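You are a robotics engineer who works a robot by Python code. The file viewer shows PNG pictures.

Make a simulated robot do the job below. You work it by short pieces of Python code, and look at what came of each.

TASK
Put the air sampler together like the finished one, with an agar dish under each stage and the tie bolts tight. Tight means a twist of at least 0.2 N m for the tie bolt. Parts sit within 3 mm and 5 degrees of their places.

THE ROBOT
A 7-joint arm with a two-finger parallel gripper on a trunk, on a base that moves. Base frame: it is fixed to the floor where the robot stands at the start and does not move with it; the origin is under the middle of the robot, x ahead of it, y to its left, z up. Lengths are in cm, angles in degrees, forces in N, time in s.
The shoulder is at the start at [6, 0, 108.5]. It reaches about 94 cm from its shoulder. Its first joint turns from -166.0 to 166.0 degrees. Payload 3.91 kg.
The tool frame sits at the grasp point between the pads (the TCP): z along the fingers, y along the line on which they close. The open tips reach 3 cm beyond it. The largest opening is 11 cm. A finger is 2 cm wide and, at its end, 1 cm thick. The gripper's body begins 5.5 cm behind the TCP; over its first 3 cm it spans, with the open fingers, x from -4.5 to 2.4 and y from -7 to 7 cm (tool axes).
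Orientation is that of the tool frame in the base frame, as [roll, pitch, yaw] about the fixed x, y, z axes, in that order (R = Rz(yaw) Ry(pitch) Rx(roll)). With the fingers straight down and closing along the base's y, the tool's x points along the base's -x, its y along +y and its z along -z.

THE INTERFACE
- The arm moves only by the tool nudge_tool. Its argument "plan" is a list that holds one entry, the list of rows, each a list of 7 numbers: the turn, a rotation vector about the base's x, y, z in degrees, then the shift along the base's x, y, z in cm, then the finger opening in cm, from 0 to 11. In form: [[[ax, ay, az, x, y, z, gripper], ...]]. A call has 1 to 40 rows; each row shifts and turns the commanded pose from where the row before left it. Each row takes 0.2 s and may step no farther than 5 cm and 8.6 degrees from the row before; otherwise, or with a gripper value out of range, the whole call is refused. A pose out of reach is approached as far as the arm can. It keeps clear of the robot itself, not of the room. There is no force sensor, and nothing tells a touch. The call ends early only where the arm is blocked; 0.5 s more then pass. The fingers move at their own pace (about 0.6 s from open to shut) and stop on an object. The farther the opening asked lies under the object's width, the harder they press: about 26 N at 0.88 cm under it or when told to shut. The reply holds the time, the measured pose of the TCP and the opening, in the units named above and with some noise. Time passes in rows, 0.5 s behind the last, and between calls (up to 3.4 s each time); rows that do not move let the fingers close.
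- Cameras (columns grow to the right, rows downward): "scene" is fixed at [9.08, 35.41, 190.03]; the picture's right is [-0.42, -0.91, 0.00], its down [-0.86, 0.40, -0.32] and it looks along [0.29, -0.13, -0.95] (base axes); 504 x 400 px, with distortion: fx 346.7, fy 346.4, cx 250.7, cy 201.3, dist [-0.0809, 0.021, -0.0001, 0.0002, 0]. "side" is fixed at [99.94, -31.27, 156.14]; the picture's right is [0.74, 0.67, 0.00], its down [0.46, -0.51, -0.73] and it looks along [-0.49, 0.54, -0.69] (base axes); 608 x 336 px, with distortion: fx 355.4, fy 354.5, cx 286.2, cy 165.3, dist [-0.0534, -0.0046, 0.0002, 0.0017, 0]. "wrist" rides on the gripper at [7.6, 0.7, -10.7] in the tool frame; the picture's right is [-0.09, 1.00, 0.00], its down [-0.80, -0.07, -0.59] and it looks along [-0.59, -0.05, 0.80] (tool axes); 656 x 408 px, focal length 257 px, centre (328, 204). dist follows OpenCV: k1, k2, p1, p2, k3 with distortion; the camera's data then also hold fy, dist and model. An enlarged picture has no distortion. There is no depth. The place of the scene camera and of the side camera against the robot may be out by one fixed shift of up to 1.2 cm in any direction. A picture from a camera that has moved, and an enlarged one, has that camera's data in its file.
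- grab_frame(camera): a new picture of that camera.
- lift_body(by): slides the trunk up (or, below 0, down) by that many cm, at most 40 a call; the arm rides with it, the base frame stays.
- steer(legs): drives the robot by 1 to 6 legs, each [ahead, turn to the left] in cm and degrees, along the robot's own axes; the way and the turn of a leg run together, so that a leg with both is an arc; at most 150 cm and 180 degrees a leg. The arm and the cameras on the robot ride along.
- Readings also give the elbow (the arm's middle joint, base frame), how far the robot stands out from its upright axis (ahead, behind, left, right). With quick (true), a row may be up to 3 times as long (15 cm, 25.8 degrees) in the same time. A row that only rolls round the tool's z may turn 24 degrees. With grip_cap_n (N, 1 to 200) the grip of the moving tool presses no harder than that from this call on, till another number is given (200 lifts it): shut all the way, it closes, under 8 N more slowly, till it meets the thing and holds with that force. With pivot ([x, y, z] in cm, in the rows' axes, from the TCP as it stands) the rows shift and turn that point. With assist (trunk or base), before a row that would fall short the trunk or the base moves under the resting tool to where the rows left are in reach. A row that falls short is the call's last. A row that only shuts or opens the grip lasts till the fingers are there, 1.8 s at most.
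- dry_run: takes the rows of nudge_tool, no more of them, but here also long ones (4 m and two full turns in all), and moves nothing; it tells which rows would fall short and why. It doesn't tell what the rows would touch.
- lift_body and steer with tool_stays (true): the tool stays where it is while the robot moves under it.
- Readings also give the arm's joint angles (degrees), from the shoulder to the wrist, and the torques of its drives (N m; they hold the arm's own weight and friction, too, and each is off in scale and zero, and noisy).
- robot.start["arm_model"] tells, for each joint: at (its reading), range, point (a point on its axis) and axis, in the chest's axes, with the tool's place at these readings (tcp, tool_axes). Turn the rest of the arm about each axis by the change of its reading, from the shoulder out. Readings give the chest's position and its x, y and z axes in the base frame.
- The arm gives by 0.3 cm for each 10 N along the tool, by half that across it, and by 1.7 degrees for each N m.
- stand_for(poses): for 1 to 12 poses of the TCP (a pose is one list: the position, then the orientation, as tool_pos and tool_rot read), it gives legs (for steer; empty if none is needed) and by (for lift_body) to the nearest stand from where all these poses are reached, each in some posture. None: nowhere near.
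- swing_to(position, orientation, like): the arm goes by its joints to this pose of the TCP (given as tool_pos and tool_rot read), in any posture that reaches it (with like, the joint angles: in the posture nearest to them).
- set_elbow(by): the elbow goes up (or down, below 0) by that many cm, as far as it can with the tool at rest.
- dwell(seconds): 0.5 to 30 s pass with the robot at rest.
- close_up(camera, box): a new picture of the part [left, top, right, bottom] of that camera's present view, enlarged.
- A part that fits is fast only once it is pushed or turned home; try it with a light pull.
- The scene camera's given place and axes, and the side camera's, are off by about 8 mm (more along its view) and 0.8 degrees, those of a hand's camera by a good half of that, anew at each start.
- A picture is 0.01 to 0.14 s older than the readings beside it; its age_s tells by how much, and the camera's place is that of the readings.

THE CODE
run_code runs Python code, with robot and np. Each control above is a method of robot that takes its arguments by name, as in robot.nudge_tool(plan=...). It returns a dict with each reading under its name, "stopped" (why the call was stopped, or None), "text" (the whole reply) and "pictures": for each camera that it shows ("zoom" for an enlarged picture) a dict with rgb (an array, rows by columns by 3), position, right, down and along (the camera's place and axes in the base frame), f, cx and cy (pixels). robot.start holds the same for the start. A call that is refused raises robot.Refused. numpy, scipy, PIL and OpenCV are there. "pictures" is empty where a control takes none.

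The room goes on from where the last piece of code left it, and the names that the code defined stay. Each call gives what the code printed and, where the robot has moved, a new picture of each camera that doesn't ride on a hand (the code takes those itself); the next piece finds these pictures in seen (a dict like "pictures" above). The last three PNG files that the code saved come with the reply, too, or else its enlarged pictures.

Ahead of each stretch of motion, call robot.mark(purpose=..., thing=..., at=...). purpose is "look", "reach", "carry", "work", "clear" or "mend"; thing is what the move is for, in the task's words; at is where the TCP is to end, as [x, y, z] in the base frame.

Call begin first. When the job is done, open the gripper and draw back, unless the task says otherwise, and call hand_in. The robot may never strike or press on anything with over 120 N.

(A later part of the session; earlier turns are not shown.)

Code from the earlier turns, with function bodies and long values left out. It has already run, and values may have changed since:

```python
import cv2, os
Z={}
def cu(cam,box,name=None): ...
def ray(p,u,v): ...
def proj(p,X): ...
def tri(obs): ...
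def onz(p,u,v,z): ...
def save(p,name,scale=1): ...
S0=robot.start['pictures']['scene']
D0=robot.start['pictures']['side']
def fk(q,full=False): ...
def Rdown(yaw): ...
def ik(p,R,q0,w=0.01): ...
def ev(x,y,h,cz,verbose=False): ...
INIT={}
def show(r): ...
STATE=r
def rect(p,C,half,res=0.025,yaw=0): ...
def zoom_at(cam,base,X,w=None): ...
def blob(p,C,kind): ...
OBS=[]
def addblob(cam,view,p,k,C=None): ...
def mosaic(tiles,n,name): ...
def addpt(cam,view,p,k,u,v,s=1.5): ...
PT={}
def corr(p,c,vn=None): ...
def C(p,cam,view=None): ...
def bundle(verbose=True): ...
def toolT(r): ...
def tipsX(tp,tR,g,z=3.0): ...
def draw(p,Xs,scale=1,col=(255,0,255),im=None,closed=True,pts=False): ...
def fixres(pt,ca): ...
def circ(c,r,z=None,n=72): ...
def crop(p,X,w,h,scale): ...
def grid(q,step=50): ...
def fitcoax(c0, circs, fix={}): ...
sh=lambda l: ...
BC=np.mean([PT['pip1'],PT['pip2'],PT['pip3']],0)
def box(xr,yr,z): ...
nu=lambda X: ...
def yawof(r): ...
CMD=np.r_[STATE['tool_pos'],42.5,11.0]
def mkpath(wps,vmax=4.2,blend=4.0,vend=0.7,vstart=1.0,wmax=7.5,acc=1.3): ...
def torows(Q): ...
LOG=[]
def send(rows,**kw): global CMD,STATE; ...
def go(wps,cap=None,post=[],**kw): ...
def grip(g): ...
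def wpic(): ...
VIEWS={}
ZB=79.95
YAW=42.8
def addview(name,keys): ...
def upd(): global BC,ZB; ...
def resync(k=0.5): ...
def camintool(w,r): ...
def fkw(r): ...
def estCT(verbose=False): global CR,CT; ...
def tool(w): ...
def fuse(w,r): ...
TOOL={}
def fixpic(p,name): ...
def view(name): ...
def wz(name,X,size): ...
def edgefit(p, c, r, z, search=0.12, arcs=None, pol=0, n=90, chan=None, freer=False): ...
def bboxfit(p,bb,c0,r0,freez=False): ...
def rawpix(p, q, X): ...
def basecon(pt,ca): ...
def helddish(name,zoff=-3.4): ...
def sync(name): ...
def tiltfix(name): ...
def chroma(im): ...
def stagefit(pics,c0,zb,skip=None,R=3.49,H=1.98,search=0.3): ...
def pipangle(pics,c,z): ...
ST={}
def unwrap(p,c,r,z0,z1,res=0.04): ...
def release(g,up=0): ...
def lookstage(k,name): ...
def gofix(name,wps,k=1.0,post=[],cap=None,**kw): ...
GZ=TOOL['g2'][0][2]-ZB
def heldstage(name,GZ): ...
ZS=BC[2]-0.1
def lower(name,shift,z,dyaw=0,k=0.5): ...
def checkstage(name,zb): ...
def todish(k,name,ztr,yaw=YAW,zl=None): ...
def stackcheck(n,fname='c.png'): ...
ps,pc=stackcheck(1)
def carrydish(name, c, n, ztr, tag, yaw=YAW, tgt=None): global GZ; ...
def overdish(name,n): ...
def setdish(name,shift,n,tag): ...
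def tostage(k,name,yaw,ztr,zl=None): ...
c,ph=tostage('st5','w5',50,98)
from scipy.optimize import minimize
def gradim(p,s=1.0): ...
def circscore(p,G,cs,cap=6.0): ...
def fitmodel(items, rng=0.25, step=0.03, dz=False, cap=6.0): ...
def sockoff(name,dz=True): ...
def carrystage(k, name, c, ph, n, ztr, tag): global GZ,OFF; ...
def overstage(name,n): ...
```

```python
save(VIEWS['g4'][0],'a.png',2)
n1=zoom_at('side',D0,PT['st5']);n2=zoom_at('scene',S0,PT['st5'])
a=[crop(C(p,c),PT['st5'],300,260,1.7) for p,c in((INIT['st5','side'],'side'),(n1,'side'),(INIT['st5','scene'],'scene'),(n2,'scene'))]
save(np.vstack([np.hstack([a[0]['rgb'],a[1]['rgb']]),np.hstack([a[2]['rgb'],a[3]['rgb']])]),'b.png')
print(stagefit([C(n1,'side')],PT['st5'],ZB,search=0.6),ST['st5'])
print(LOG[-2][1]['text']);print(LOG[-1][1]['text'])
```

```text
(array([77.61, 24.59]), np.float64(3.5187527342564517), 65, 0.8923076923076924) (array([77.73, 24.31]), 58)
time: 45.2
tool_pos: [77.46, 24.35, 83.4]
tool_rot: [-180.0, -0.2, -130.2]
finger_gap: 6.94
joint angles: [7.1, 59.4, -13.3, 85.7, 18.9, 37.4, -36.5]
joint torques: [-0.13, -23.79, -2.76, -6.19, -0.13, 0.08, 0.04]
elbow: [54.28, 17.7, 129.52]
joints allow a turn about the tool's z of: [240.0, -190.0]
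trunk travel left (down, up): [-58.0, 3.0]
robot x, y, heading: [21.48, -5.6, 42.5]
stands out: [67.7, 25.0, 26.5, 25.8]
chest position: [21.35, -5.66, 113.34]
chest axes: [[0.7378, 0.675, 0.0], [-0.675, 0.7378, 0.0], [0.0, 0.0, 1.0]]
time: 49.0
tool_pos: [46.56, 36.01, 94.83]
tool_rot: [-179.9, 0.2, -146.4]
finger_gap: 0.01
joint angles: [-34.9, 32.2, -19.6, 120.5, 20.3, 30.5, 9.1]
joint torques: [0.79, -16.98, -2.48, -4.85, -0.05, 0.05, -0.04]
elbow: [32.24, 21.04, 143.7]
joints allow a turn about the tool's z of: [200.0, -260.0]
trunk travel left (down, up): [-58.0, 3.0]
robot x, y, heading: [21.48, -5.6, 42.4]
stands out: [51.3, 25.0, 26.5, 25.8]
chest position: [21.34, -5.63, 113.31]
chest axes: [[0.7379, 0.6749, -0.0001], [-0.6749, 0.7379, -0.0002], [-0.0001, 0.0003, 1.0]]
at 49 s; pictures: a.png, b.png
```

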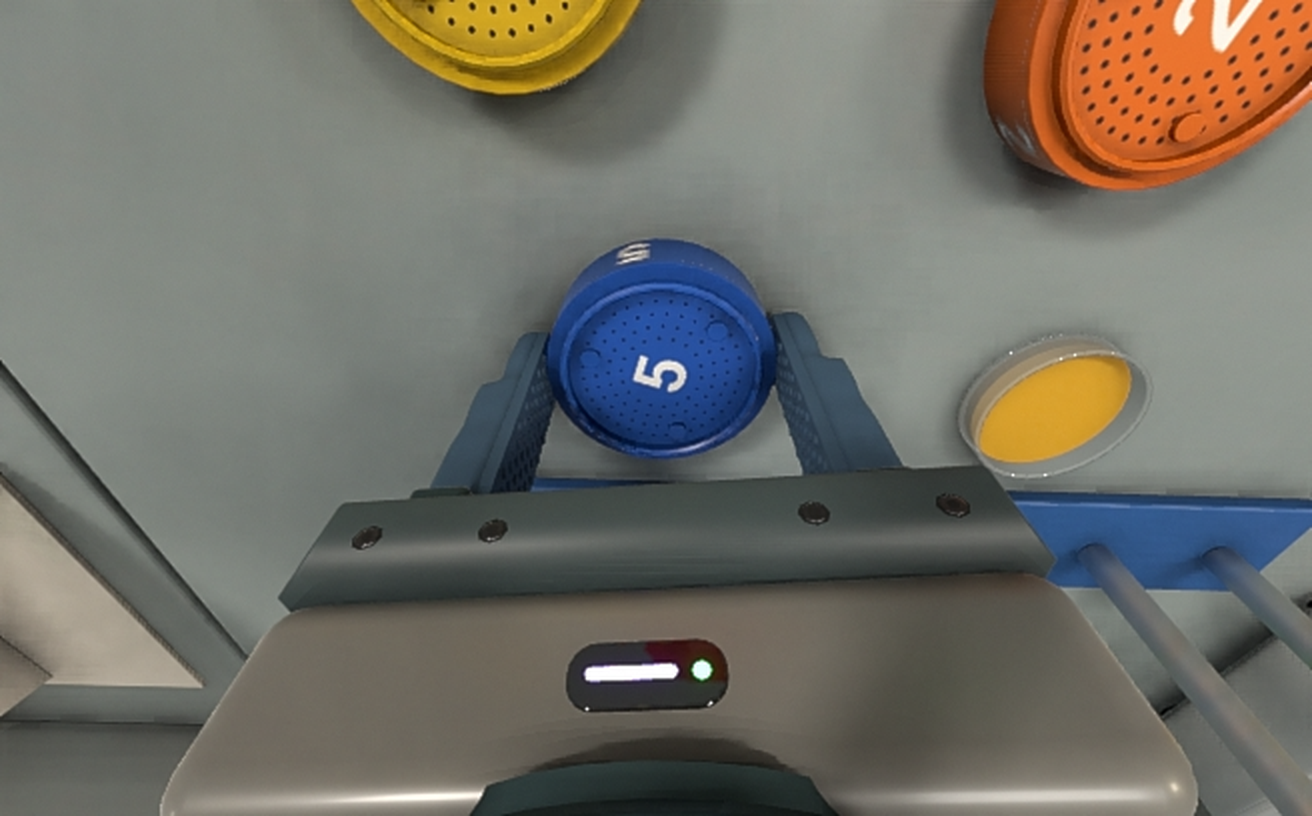

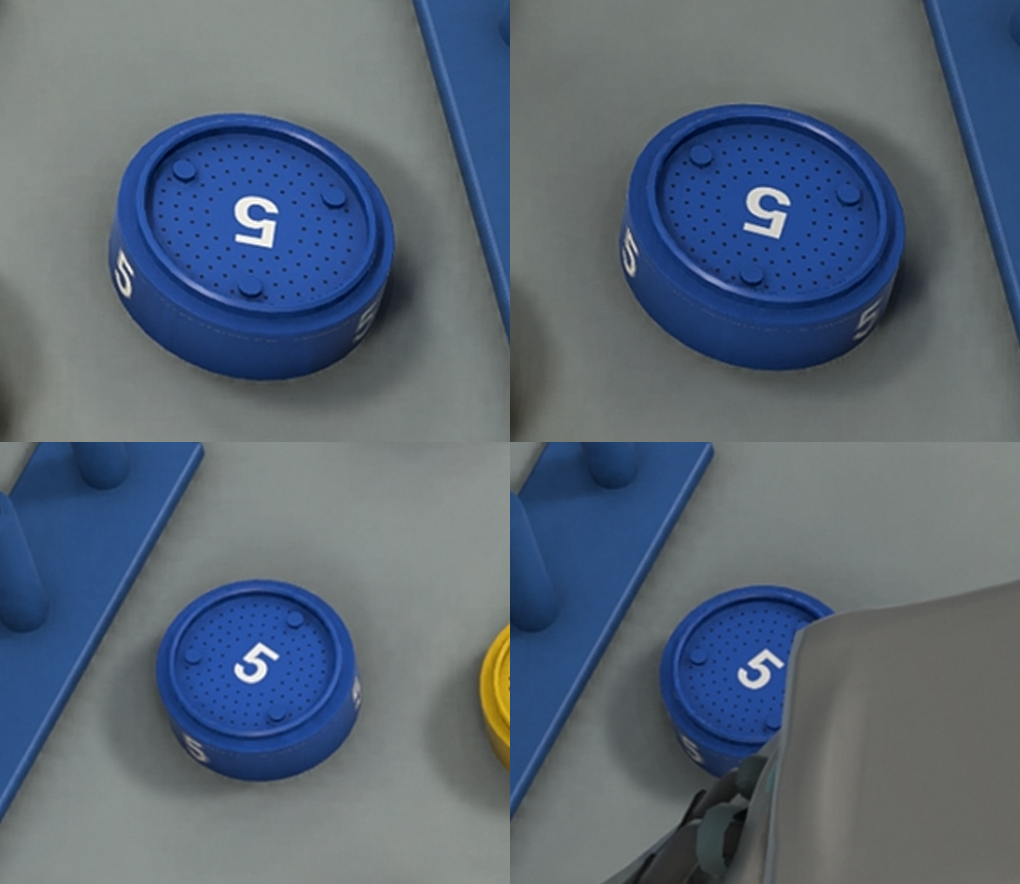

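```python
OBS[:]=[o for o in OBS]  # earlier sightings stay valid for the calibration
c0=np.array([77.61,24.59]);ST['st5']=(c0,52)
sync('h4')
robot.mark(purpose='mend',thing='stage 5',at=[c0[0],c0[1],ZB+3.35])
x,y=CMD[:2]
go([[x,y,97.5,None,2.0],[c0[0],c0[1],96,47,8.8],[c0[0],c0[1],ZB+3.5+2.8,47,8.8]],blend=4.5)
def lookstage(k,name,add=True):
    view(name);c0=np.r_[ST[k][0],ZB+1.5]
    p=wz(name,c0,10);Z[name,k]=p
    if add:
        res=blob(C(p,'wrist'),PT[k],'digit');OBS.append(('wrist',name,p,k,res[0][0],res[0][1],1.5))
    q=C(p,'wrist');c,r,n,ok=stagefit([q],c0,ZB);ph=pipangle([q],c,ZB+2.15)
    print(k,'centre',c,'r',round(r,3),n,round(ok,2),'pips',ph,'tool',TOOL[name][0])
    save(draw(q,[circ(c,3.5,ZB),circ(c,3.5,ZB+2)],1.5),'b.png');return c,ph
c,ph=lookstage('st5','w5b',False)
```

```text
t 52.4 cmd [77.61 24.59 86.13 47.    8.8 ] err [-0.01  0.07  0.1 ] rot [-179.7, 0.1] dyaw -0.3 gap 8.77 
  q [5.8, 56.5, -14.9, 86.5, 19.4, 39.4, -33.7] tq [0.55, -23.42, -2.69, -6.02, -0.1, 0.05, 0.01] chest z 113.59
st5 centre [77.45 24.68] r 3.499 61 1.0 pips 52 tool [77.59 24.62 86.31]
at 52 s; pictures: scene, side, b.png
```

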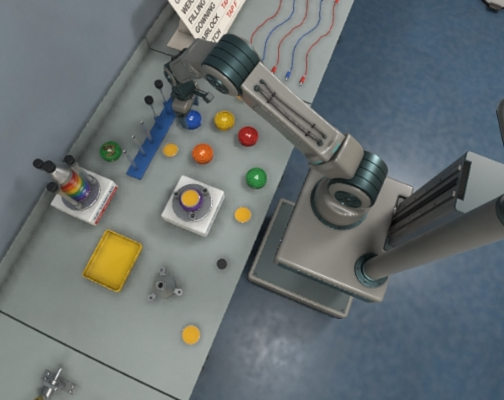

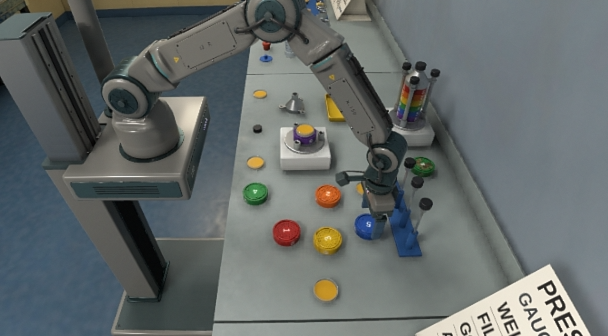

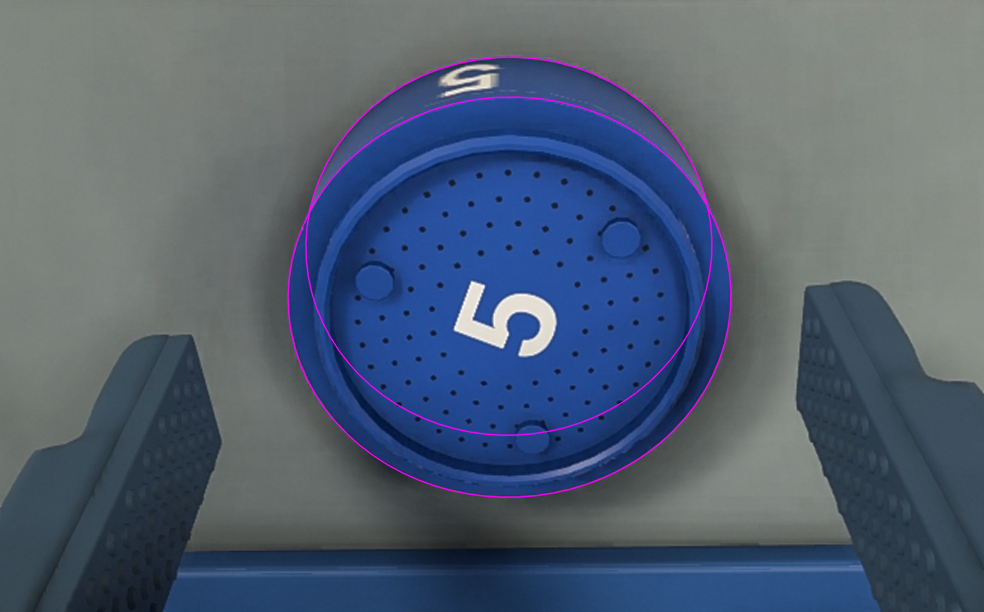

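```python
def carrystage(k,name,c,ph,n,ztr,tag,check=False):
    global GZ,OFF
    gofix(name,[[c[0],c[1],ZB+3.35,None,7.9]],k=0.5,cap=25,post=[grip(0),grip(0)])
    assert 6.6<STATE['finger_gap']<7.1
    view('g'+tag);GZ=TOOL['g'+tag][0][2]-ZB
    c,zb,p=heldstage('g'+tag,GZ);tp,tR=TOOL['g'+tag];OFF=tR.T@(np.r_[c,zb]-tp);print('in hand',OFF)
    ph=pipangle([p],c,zb+2.15);yaw=CMD[3]+(42.8-ph+60)%120-60
    zt=ZS+2*n+GZ
    robot.mark(purpose='carry',thing='stage '+k[2],at=[BC[0],BC[1],zt])
    x,y=CMD[:2]
    if check:
        go([[x,y,CMD[2]+2.5]],vstart=0.5,vmax=1.5)
        assert 6.6<STATE['finger_gap']<7.1
        view('l'+tag);c,zb,p=heldstage('l'+tag,GZ);save(p,'b.png',1.5)
    go([[x,y,ztr],[BC[0],BC[1],ztr,yaw],[BC[0],BC[1],zt+1.9]],blend=4,vstart=0.6)
    assert 6.6<STATE['finger_gap']<7.1
    return overstage('h'+tag,n)
shift,d=carrystage('st5','w5b',c,ph,1,98,'4b',True)
```

```text
tilt fix [0.06 0.1  0.  ]
t 54.4 cmd [77.45 24.68 83.18 47.    0.  ] err [ 0.1  -0.04 -0.18] rot [179.8, -0.1] dyaw -0.3 gap 6.9 
  q [6.7, 60.1, -13.6, 85.2, 19.9, 37.4, -34.0] tq [-0.14, -24.17, -2.92, -5.45, -0.12, -0.08, 0.02] chest z 113.59
held [77.43 24.65] r 3.477 63 0.97 tool [77.48 24.69 83.03] pips 52
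in hand [ 0.05 -0.    3.2 ]
t 55.6 cmd [77.45 24.68 85.68 47.    0.  ] err [ 0.11 -0.1  -0.09] rot [179.8, -0.1] dyaw -0.3 gap 6.9 
  q [6.3, 57.2, -14.2, 86.2, 19.3, 39.2, -33.6] tq [0.42, -24.26, -3.13, -6.34, -0.19, 0.13, 0.02] chest z 113.59
held [77.45 24.64] r 3.478 45 0.91 tool [77.5  24.69 85.63] pips 52
t 59.2 cmd [46.65 35.88 94.35 37.8   0.  ] err [ 0.05  0.04 -0.06] rot [180.0, -0.2] dyaw 0.1 gap 6.9 
  q [-32.4, 32.6, -16.9, 120.4, 19.0, 29.6, 5.8] tq [0.32, -17.35, -2.18, -5.47, -0.08, 0.02, -0.01] chest z 113.48
sockets seen off by [-0.1   0.09 -0.02] 0.84
held [46.56 35.93 91.07] shift [-0.02  0.03]
at 59 s; pictures: scene, side, b.png, a.png
```

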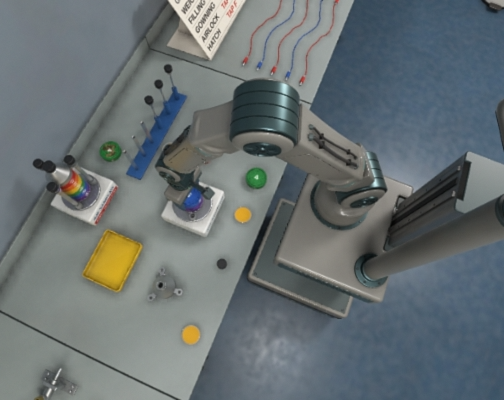

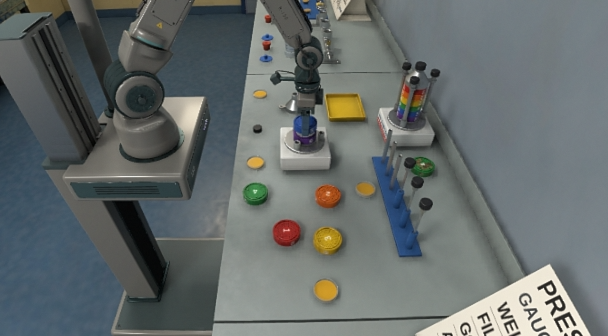

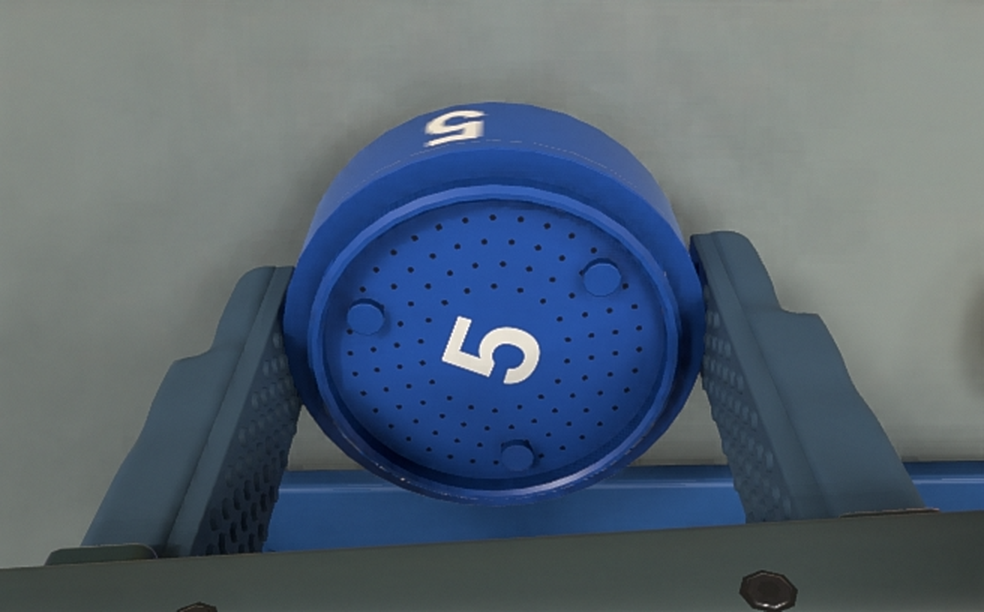

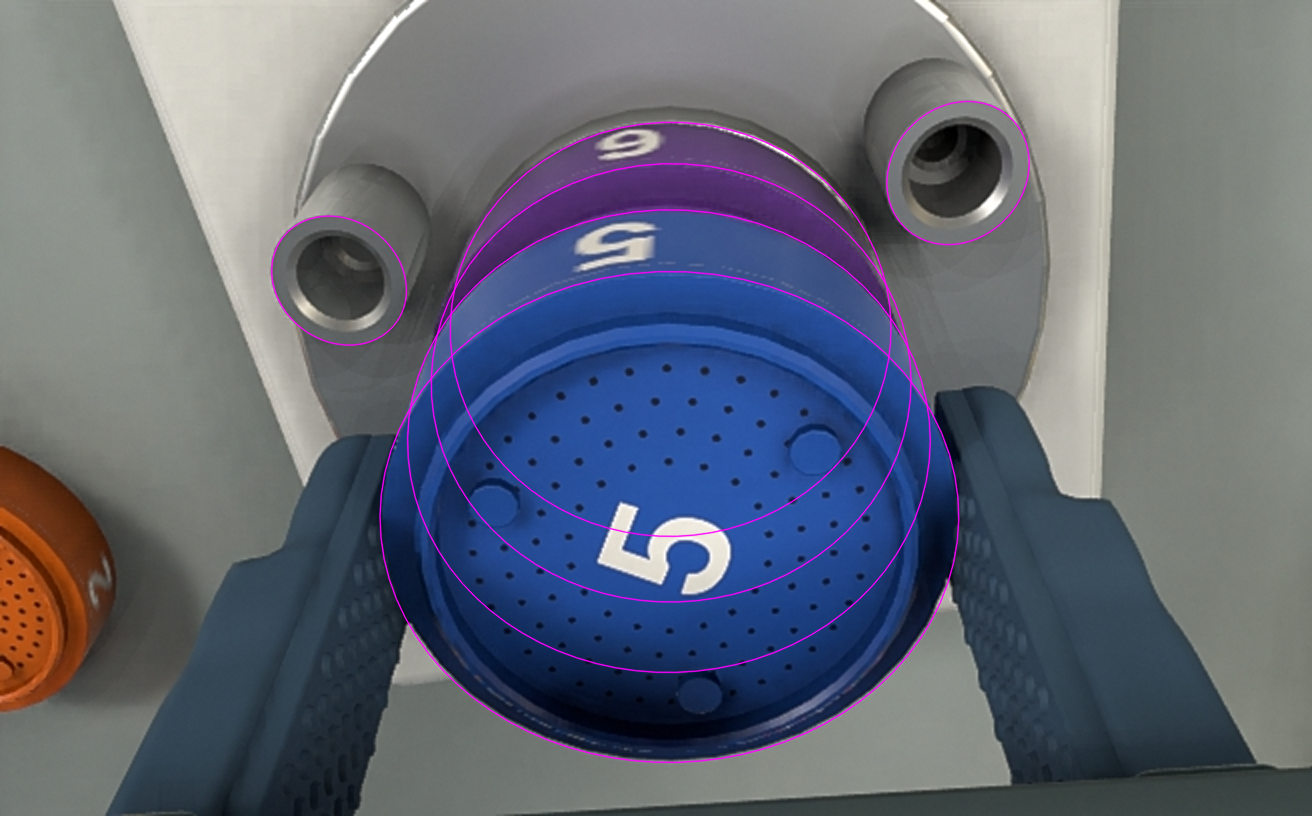

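```python
def setstage(name,shift,d,n,tag,k,press=0.1):
    lower(name,shift,ZS+2*n+GZ+d[2]-press)
    view('p'+tag);tp,tR=TOOL['p'+tag];d2,sc=sockoff('p'+tag)
    c=tp+tR@OFF-d2;print('stage bottom',c[2],'seat',ZS+2*n,'off',c[:2]-BC[:2],'sock',d2,round(sc,2))
    p=C(wz('p'+tag,np.r_[BC[:2],ZS+2*n],12),'wrist','p'+tag);save(p,'a.png',1.5)
    return c
c=setstage('h4b',shift,d,1,'4','st5',0.02)
ps=C(cu('side',[255,100,356,156]),'side');save(crop(ps,np.r_[BC[:2],ZS+2],300,260,3),'b.png')
```

```text
tilt fix [ 0.02 -0.1   0.  ]
t 60.2 cmd [46.59 36.   92.4  37.8   0.  ] err [ 0.09 -0.22 -0.09] rot [179.8, -0.1] dyaw 0.2 gap 6.9 
  q [-31.2, 34.9, -15.4, 120.5, 20.1, 27.0, 4.8] tq [0.35, -17.45, -1.73, -4.48, -0.03, 0.11, 0.03] chest z 113.49
stage bottom 89.2650179806238 seat 89.2447324170245 off [-0.02 -0.04] sock [-0.06  0.06 -0.05] 0.83
at 60 s; pictures: scene, side, a.png, b.png
```

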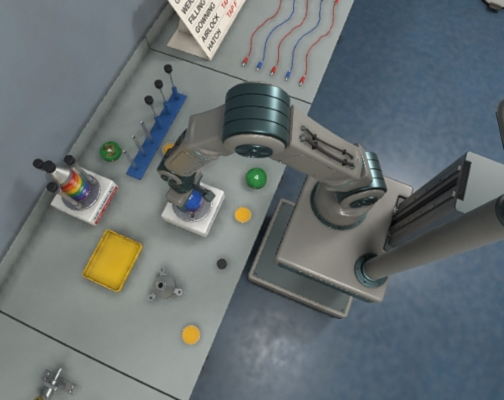

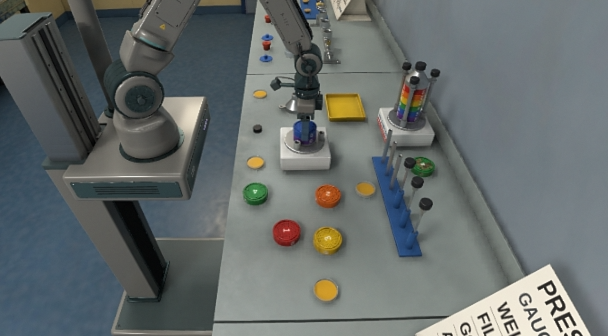

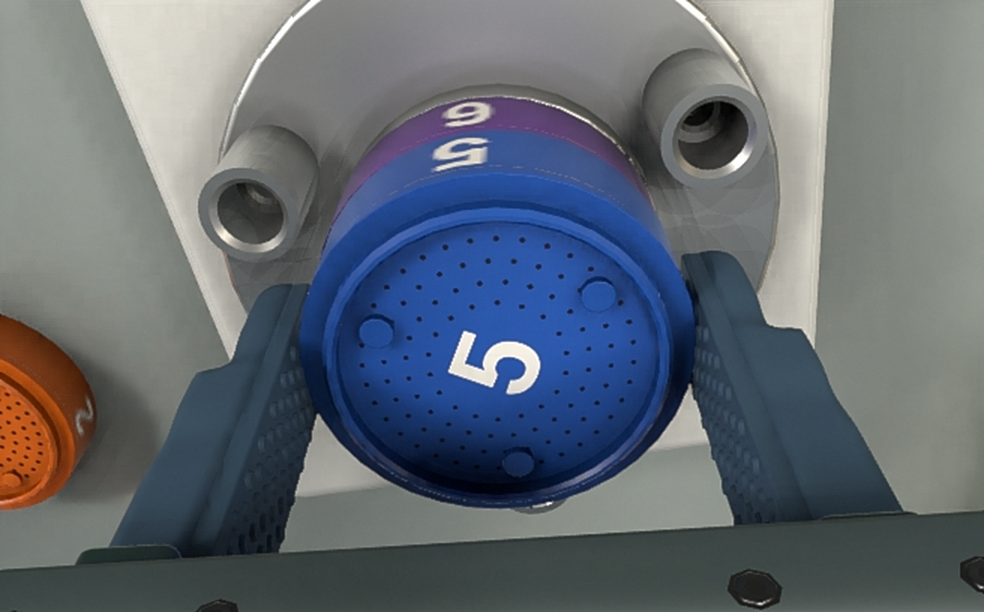

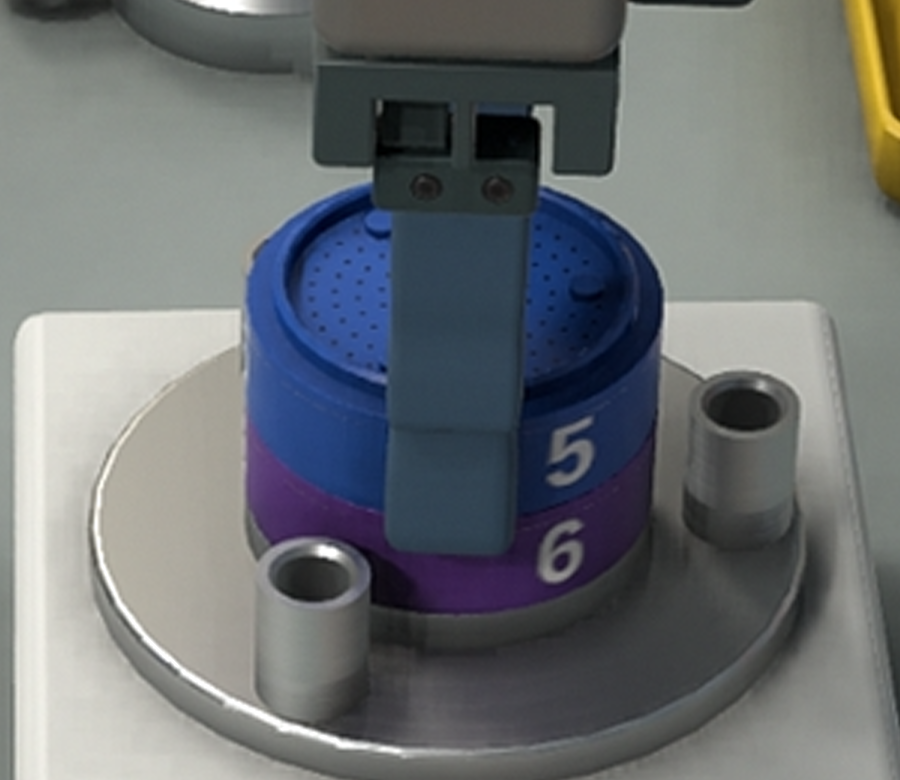

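```python
def letgo(thing,g):
    robot.mark(purpose='clear',thing=thing,at=[CMD[0],CMD[1],CMD[2]+4])
    send([grip(g)])
def carrydish(name,c,n,ztr,tag,yaw=YAW):
    global GZ
    gofix(name,[[c[0],c[1],ZB+3.40,None,6.4]],k=0.5,cap=16,post=[grip(0),grip(0)])
    assert 5.1<STATE['finger_gap']<5.55
    view('g'+tag);GZ=TOOL['g'+tag][0][2]-ZB;print('grip height',GZ);GZ=0.5*(GZ+3.40)
    zt=BC[2]+2*n+GZ
    robot.mark(purpose='carry',thing='agar dish',at=[BC[0],BC[1],zt])
    x,y=CMD[:2]
    go([[x,y,ztr],[BC[0],BC[1],ztr,yaw],[BC[0],BC[1],zt+1.3]],blend=4,vstart=0.6)
    assert 5.1<STATE['finger_gap']<5.55
    return overdish('h'+tag,n)
def overdish(name,n):
    view(name);c,p=helddish(name,-GZ)
    zb=ZS+2*(n-1)
    d,sc=sockoff(name);t=BC+d
    p=C(wz(name,np.r_[BC[:2],zb+2],11),'wrist',name)
    a0=CMD[3]+180
    e,sc2=fitmodel([(p,[(np.r_[t[:2],zb+2+d[2]],3.5,[(a0+55,a0+85),(a0-85,a0-55)]),(np.r_[t[:2],zb+d[2]],3.5,[(a0-45,a0+45)]),(np.r_[t[:2],zb+2.3+d[2]],3.02,[(a0-50,a0+50)])])],rng=0.12,step=0.02)
    cs=t[:2]+e
    print('dish',c,'tool',TOOL[name][0],'sock',d,round(sc,2),'stage vs base',e,round(sc2,2),'shift',cs-c[:2])
    save(draw(p,[circ(c,2.72,c[2]+0.38),circ(cs,3.5,zb+2+d[2]),circ(cs,3.02,zb+2.3+d[2])]+[circ(PT[k]+d,0.945) for k in('s1','s3')],1.5),'a.png')
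    return cs-c[:2],d
letgo('stage 5',7.9)
c=todish('dC','w6',98.5,zl=96)
shift,d=carrydish('w6',c,2,98.5,'5')
```

```text
t 60.7 cmd [46.59 36.   92.4  37.8   7.9 ] err [ 0.08 -0.21 -0.1 ] rot [179.8, -0.1] dyaw -0.3 gap 7.9 
  q [-31.3, 34.9, -15.6, 120.5, 20.2, 27.0, 5.2] tq [0.14, -17.52, -2.18, -4.75, -0.16, 0.16, 0.0] chest z 113.48
t 63.8 cmd [69.67 35.69 85.75 42.8   7.3 ] err [ 0.09 -0.09 -0.04] rot [-179.9, 0.0] dyaw -0.1 gap 7.33 
  q [-7.2, 56.4, -14.3, 87.5, 19.2, 38.6, -16.2] tq [-0.02, -24.24, -2.88, -5.55, -0.09, 0.02, 0.04] chest z 113.45
dC [69.56 35.73 80.67] tool [69.74 35.64 85.76] area 18.9
tilt fix [ 0.03 -0.02  0.  ]
t 66.0 cmd [69.56 35.73 83.23 42.8   0.  ] err [-0.03  0.1   0.08] rot [-180.0, 0.1] dyaw -0.1 gap 5.41 
  q [-7.6, 59.4, -14.5, 86.9, 21.3, 36.5, -17.6] tq [0.0, -23.91, -2.99, -5.72, -0.18, 0.15, 0.04] chest z 113.49
grip height 3.3454275942648195
t 69.2 cmd [46.65 35.88 96.02 42.8   0.  ] err [-0.13 -0.18 -0.12] rot [179.9, 0.0] dyaw -0.2 gap 0.03 
  q [-33.2, 30.3, -17.8, 120.6, 17.4, 31.4, 2.6] tq [0.81, -16.62, -2.5, -5.43, -0.17, 0.17, 0.04] chest z 113.43
Traceback (most recent call last):
  File "code39", line 29, in <module>
    shift,d=carrydish('w6',c,2,98.5,'5')
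            ~~~~~~~~~^^^^^^^^^^^^^^^^^^^
  File "code39", line 14, in carrydish
    assert 5.1<STATE['finger_gap']<5.55
           ^^^^^^^^^^^^^^^^^^^^^^^^^^^^
AssertionError
at 69 s; pictures: scene, side, b.png
```

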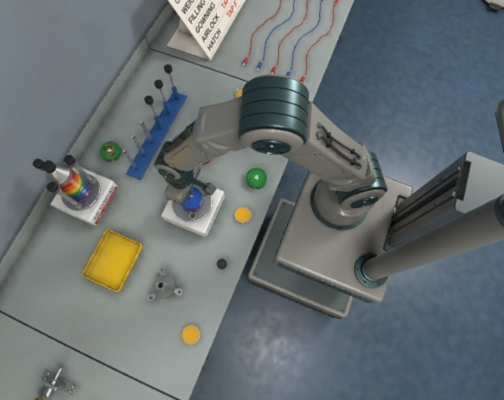

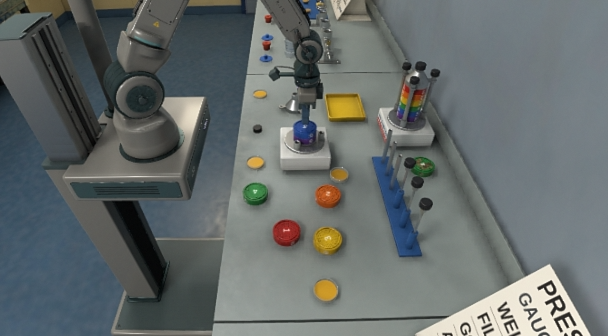

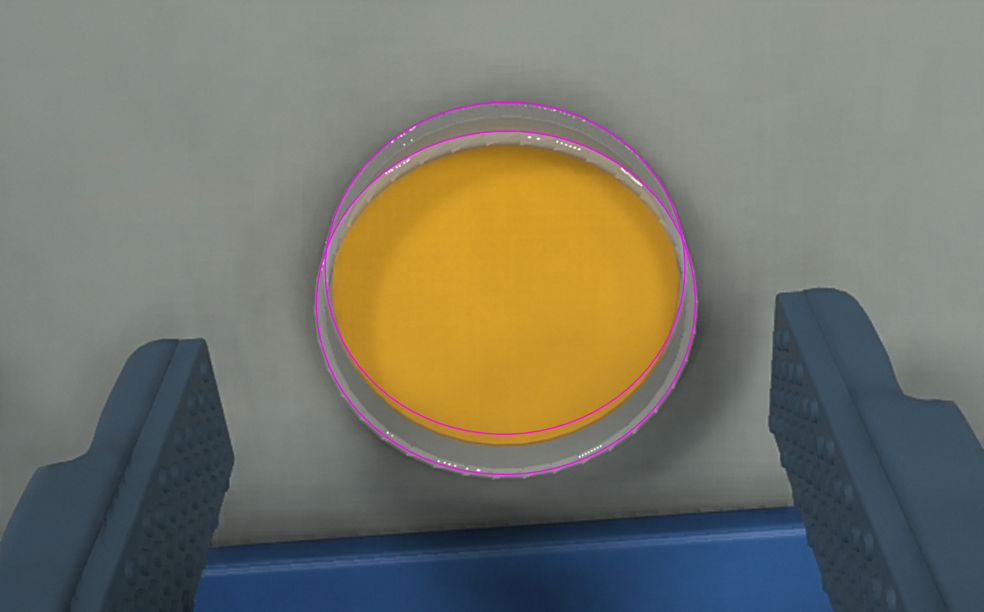

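```python
pd_=C(cu('side',[295,145,396,201]),'side');save(pd_,'a.png',2)
w=view('e1');save(w,'b.png',2)
save(VIEWS['g5'][0],'c.png',2)
print(LOG[-2][1]['text']);print(LOG[-1][1]['text'])
```

```text
time: 66.0
tool_pos: [69.53, 35.83, 83.31]
tool_rot: [-180.0, 0.1, -137.3]
finger_gap: 5.41
joint angles: [-7.6, 59.4, -14.5, 86.9, 21.3, 36.5, -17.6]
joint torques: [0.0, -23.91, -2.99, -5.72, -0.18, 0.15, 0.04]
elbow: [48.6, 24.35, 129.76]
joints allow a turn about the tool's z of: [220.0, -210.0]
trunk travel left (down, up): [-58.0, 3.0]
robot x, y, heading: [21.48, -5.6, 42.5]
stands out: [69.0, 25.0, 26.5, 25.8]
chest position: [21.36, -5.48, 113.49]
chest axes: [[0.7378, 0.675, -0.0001], [-0.675, 0.7378, -0.0001], [0.0, 0.0001, 1.0]]
time: 69.2
tool_pos: [46.52, 35.7, 95.9]
tool_rot: [179.9, 0.0, -137.4]
finger_gap: 0.03
joint angles: [-33.2, 30.3, -17.8, 120.6, 17.4, 31.4, 2.6]
joint torques: [0.81, -16.62, -2.5, -5.43, -0.17, 0.17, 0.04]
elbow: [32.4, 19.7, 144.2]
joints allow a turn about the tool's z of: [210.0, -250.0]
trunk travel left (down, up): [-58.0, 3.0]
robot x, y, heading: [21.49, -5.6, 42.4]
stands out: [51.4, 25.0, 26.6, 25.8]
chest position: [21.33, -5.46, 113.43]
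chest axes: [[0.7379, 0.6749, -0.0001], [-0.6749, 0.7379, -0.0004], [-0.0002, 0.0003, 1.0]]
at 69 s; pictures: a.png, b.png, c.png
```

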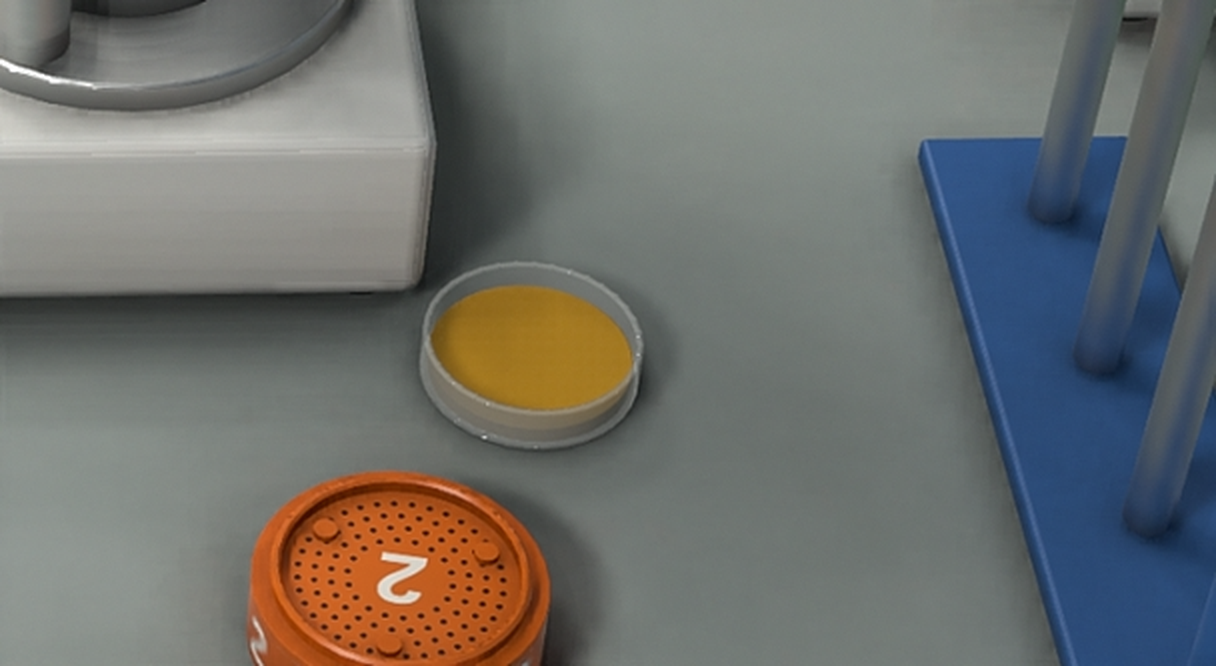

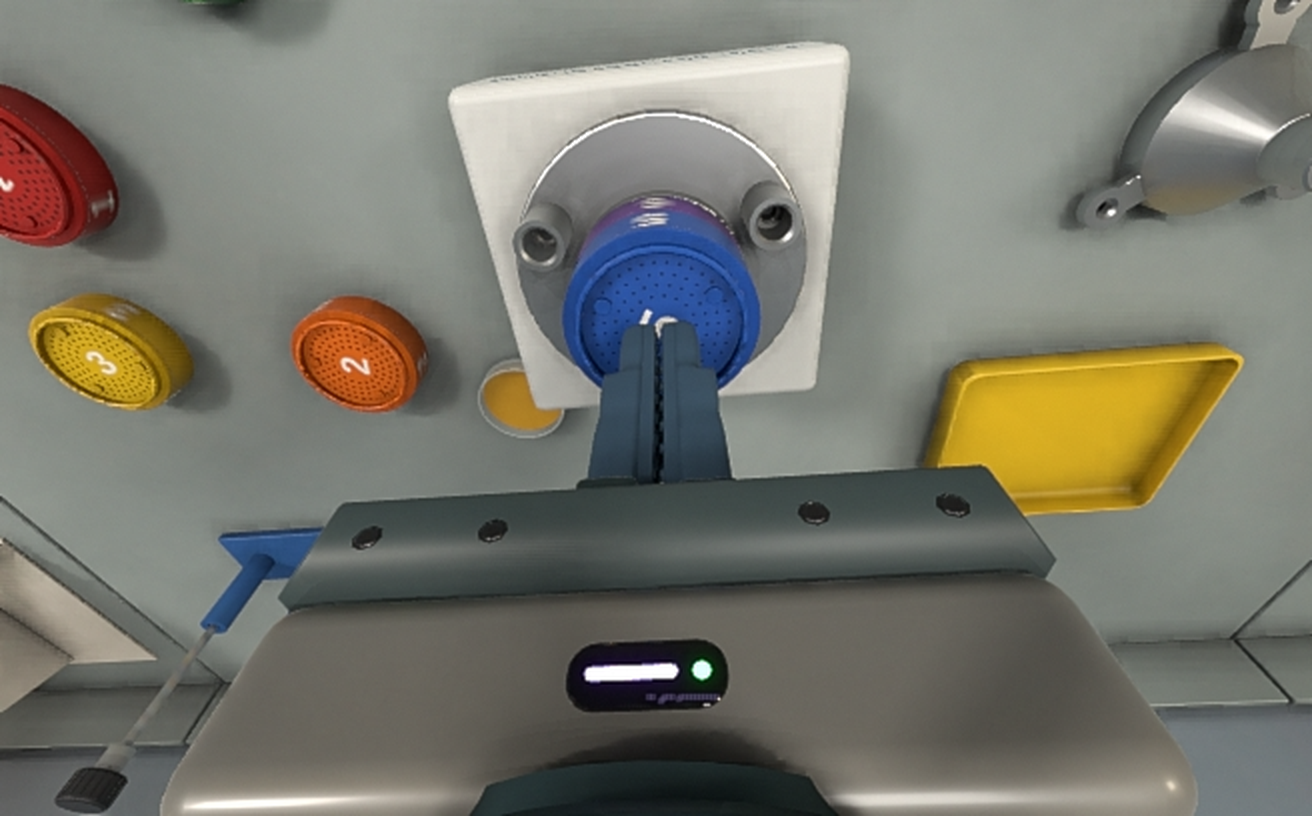

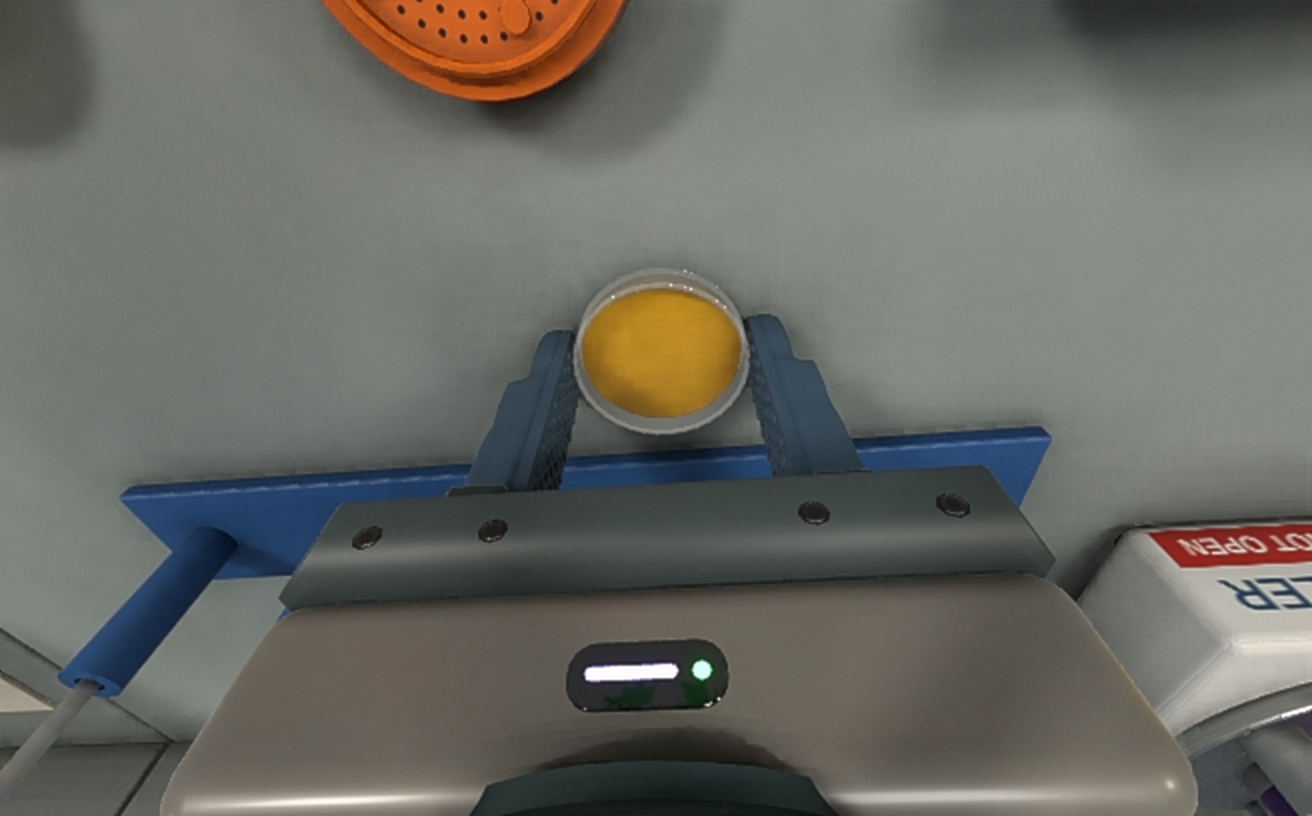

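```python
c0=onz(pd_,533/2,348/2,ZB+0.84)
res=blob(pd_,c0,'agar');c0=onz(pd_,*res[0],ZB+0.84);print(c0,nu(c0))
print('st2',stagefit([C(zoom_at('side',D0,PT['st2']),'side')],PT['st2'],ZB),ST['st2'],'sock',sockoff('e1'))
def torows(Q):
    D=np.diff(Q,axis=0)
    return [[0,0,float(d[3]),float(d[0]),float(d[1]),float(d[2]),round(float(np.clip(q[4],0,11)),2)] for d,q in zip(D,Q[1:])]
def lookdish(name,d,k=None):
    view(name);p=wz(name,d,9)
    q=C(p,'wrist');res=blob(q,d,'agar')
    if k: Z[name,k]=p;OBS.append(('wrist',name,p,k,res[0][0],res[0][1],1.5))
    c=onz(q,*res[0],ZB+0.84);print(k,c,'tool',TOOL[name][0],'area',round(res[1],1))
    save(draw(q,[circ(c,2.72,ZB+1.22),circ(c,2.72,ZB+0.04)],1.5),'b.png');return c
sync('e1')
robot.mark(purpose='mend',thing='agar dish',at=[c0[0],c0[1],ZB+3.4])
x,y=CMD[:2]
go([[x+2,y,97,None,1.5],[c0[0],c0[1],96.5,YAW,7.0],[c0[0],c0[1],ZB+3.4+2.5,YAW,7.0]],blend=3.5,cap=200,vmax=3.5)
c=lookdish('w6b',c0)
save(VIEWS['w6b'][0],'a.png',2)
```

```text
[60.61 35.49 80.67] [ 68.58 -15.15  80.67]
st2 (array([63.45, 26.12]), np.float64(3.5260444688164276), 62, 0.967741935483871) (array([63.43, 26.13]), 60) sock (array([-0.07,  0.06,  0.  ]), np.float64(0.8716677585079611))
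t 71.8 cmd [60.61 35.49 85.73 42.8   7.  ] err [ 0.08 -0.02  0.04] rot [179.9, -0.2] dyaw -0.3 gap 6.97 
  q [-13.6, 49.9, -12.5, 103.0, 19.9, 29.4, -12.2] tq [0.51, -21.84, -2.24, -5.21, -0.06, 0.01, 0.01] chest z 113.43
None [60.5  35.48 80.67] tool [60.68 35.5  85.76] area 18.8
at 72 s; pictures: scene, side, b.png, a.png
```

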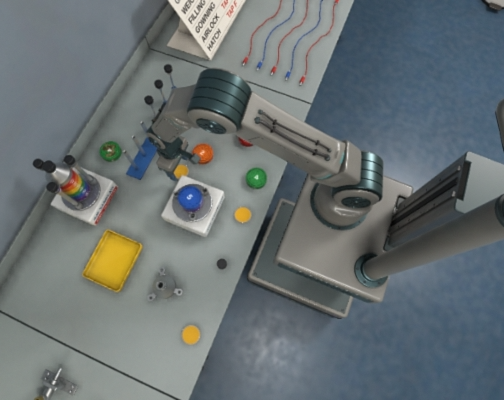

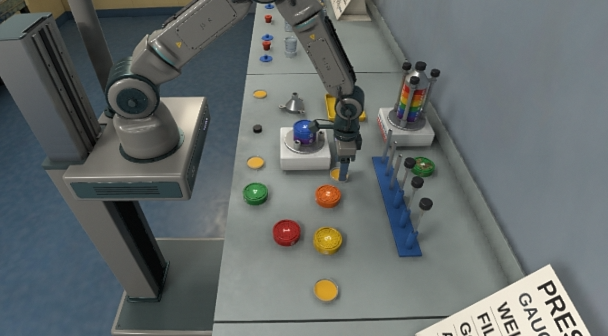

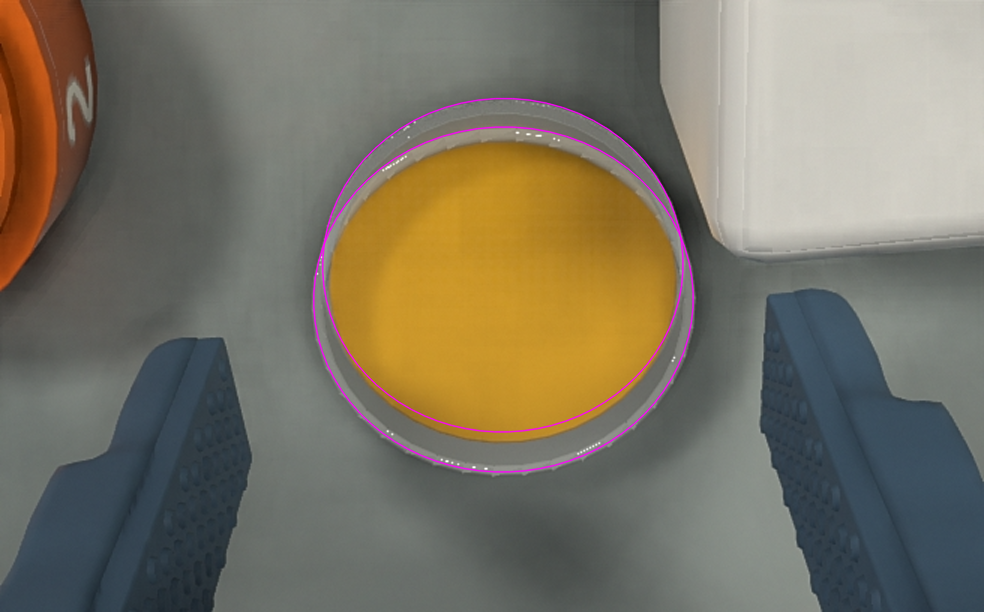

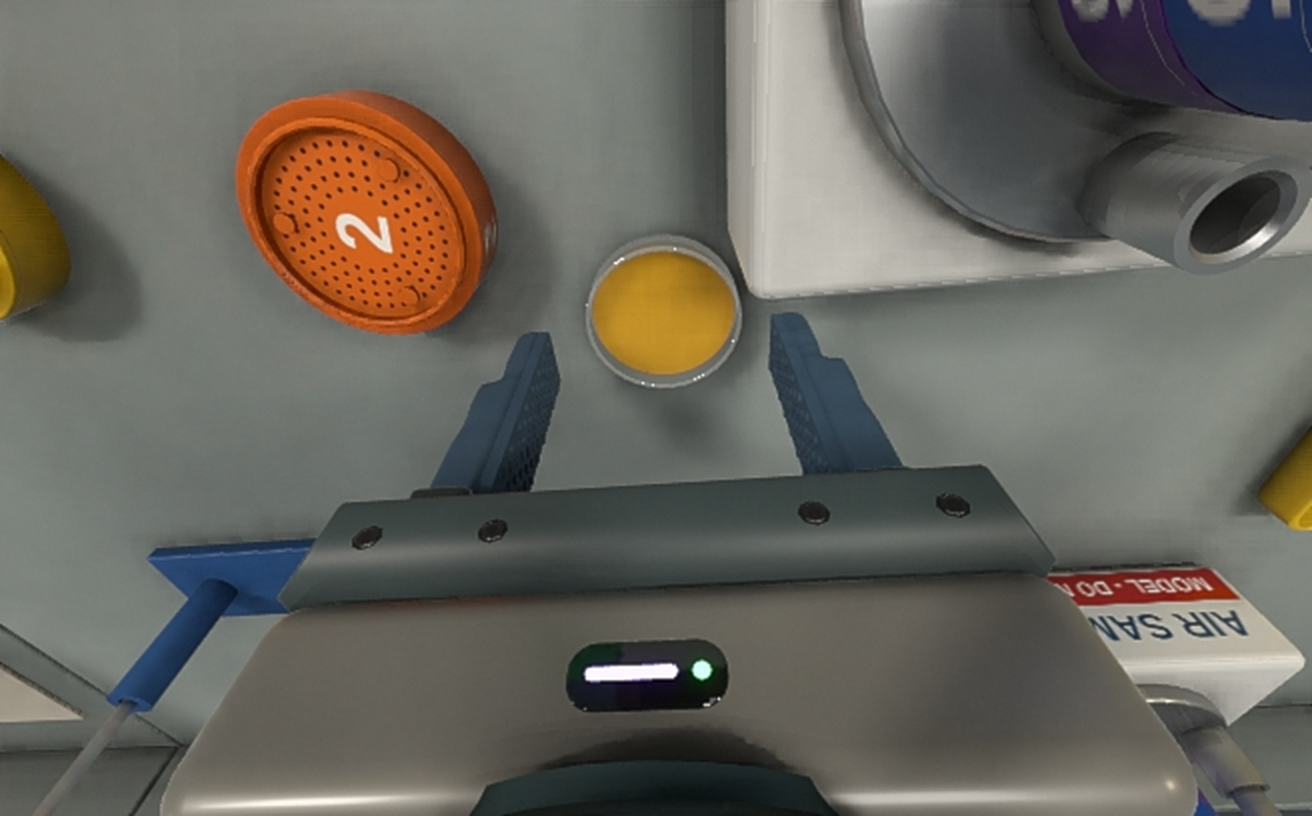

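```python
GD=4.7
def carrydish(name,c,n,ztr,tag,yaw=YAW,via=None):
    global GZ
    gofix(name,[[c[0],c[1],ZB+3.38,None,6.4]],k=0.5,post=[grip(GD),grip(GD)])
    assert 5.1<STATE['finger_gap']<5.55
    view('g'+tag);GZ=TOOL['g'+tag][0][2]-ZB;print('grip height',GZ);GZ=0.5*(GZ+3.38)
    zt=BC[2]+2*n+GZ
    robot.mark(purpose='carry',thing='agar dish',at=[BC[0],BC[1],zt])
    x,y=CMD[:2]
    go((via or [[x,y,ztr]])+[[BC[0],BC[1],ztr,yaw],[BC[0],BC[1],zt+1.3]],blend=3.5,vstart=0.6,vmax=3.4)
    assert 5.1<STATE['finger_gap']<5.55
    return overdish('h'+tag,n)
shift,d=carrydish('w6b',c,2,97.6,'5b')
```

```text
tilt fix [ 0.02 -0.12  0.  ]
t 73.8 cmd [60.5  35.48 83.21 42.8   4.7 ] err [ 0.1  -0.02  0.04] rot [180.0, 0.4] dyaw -0.2 gap 5.35 
  q [-13.9, 52.8, -12.6, 102.7, 22.6, 26.6, -14.3] tq [0.31, -21.94, -2.48, -4.8, -0.09, 0.14, 0.04] chest z 113.37
grip height 3.4807169110555094
t 76.6 cmd [46.65 35.88 96.08 42.8   4.7 ] err [ 0.09 -0.1   0.04] rot [180.0, 0.3] dyaw -0.3 gap 5.35 
  q [-32.9, 29.9, -17.6, 120.5, 16.5, 31.6, 3.4] tq [0.72, -17.24, -1.99, -5.27, 0.0, 0.13, -0.01] chest z 113.37
dish [46.64 35.75 93.59] tool [46.74 35.83 96.18] sock [-0.07  0.07 -0.02] 0.87 stage vs base [-0.01 -0.05] 0.95 shift [-0.08  0.14]
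at 77 s; pictures: scene, side, a.png
```

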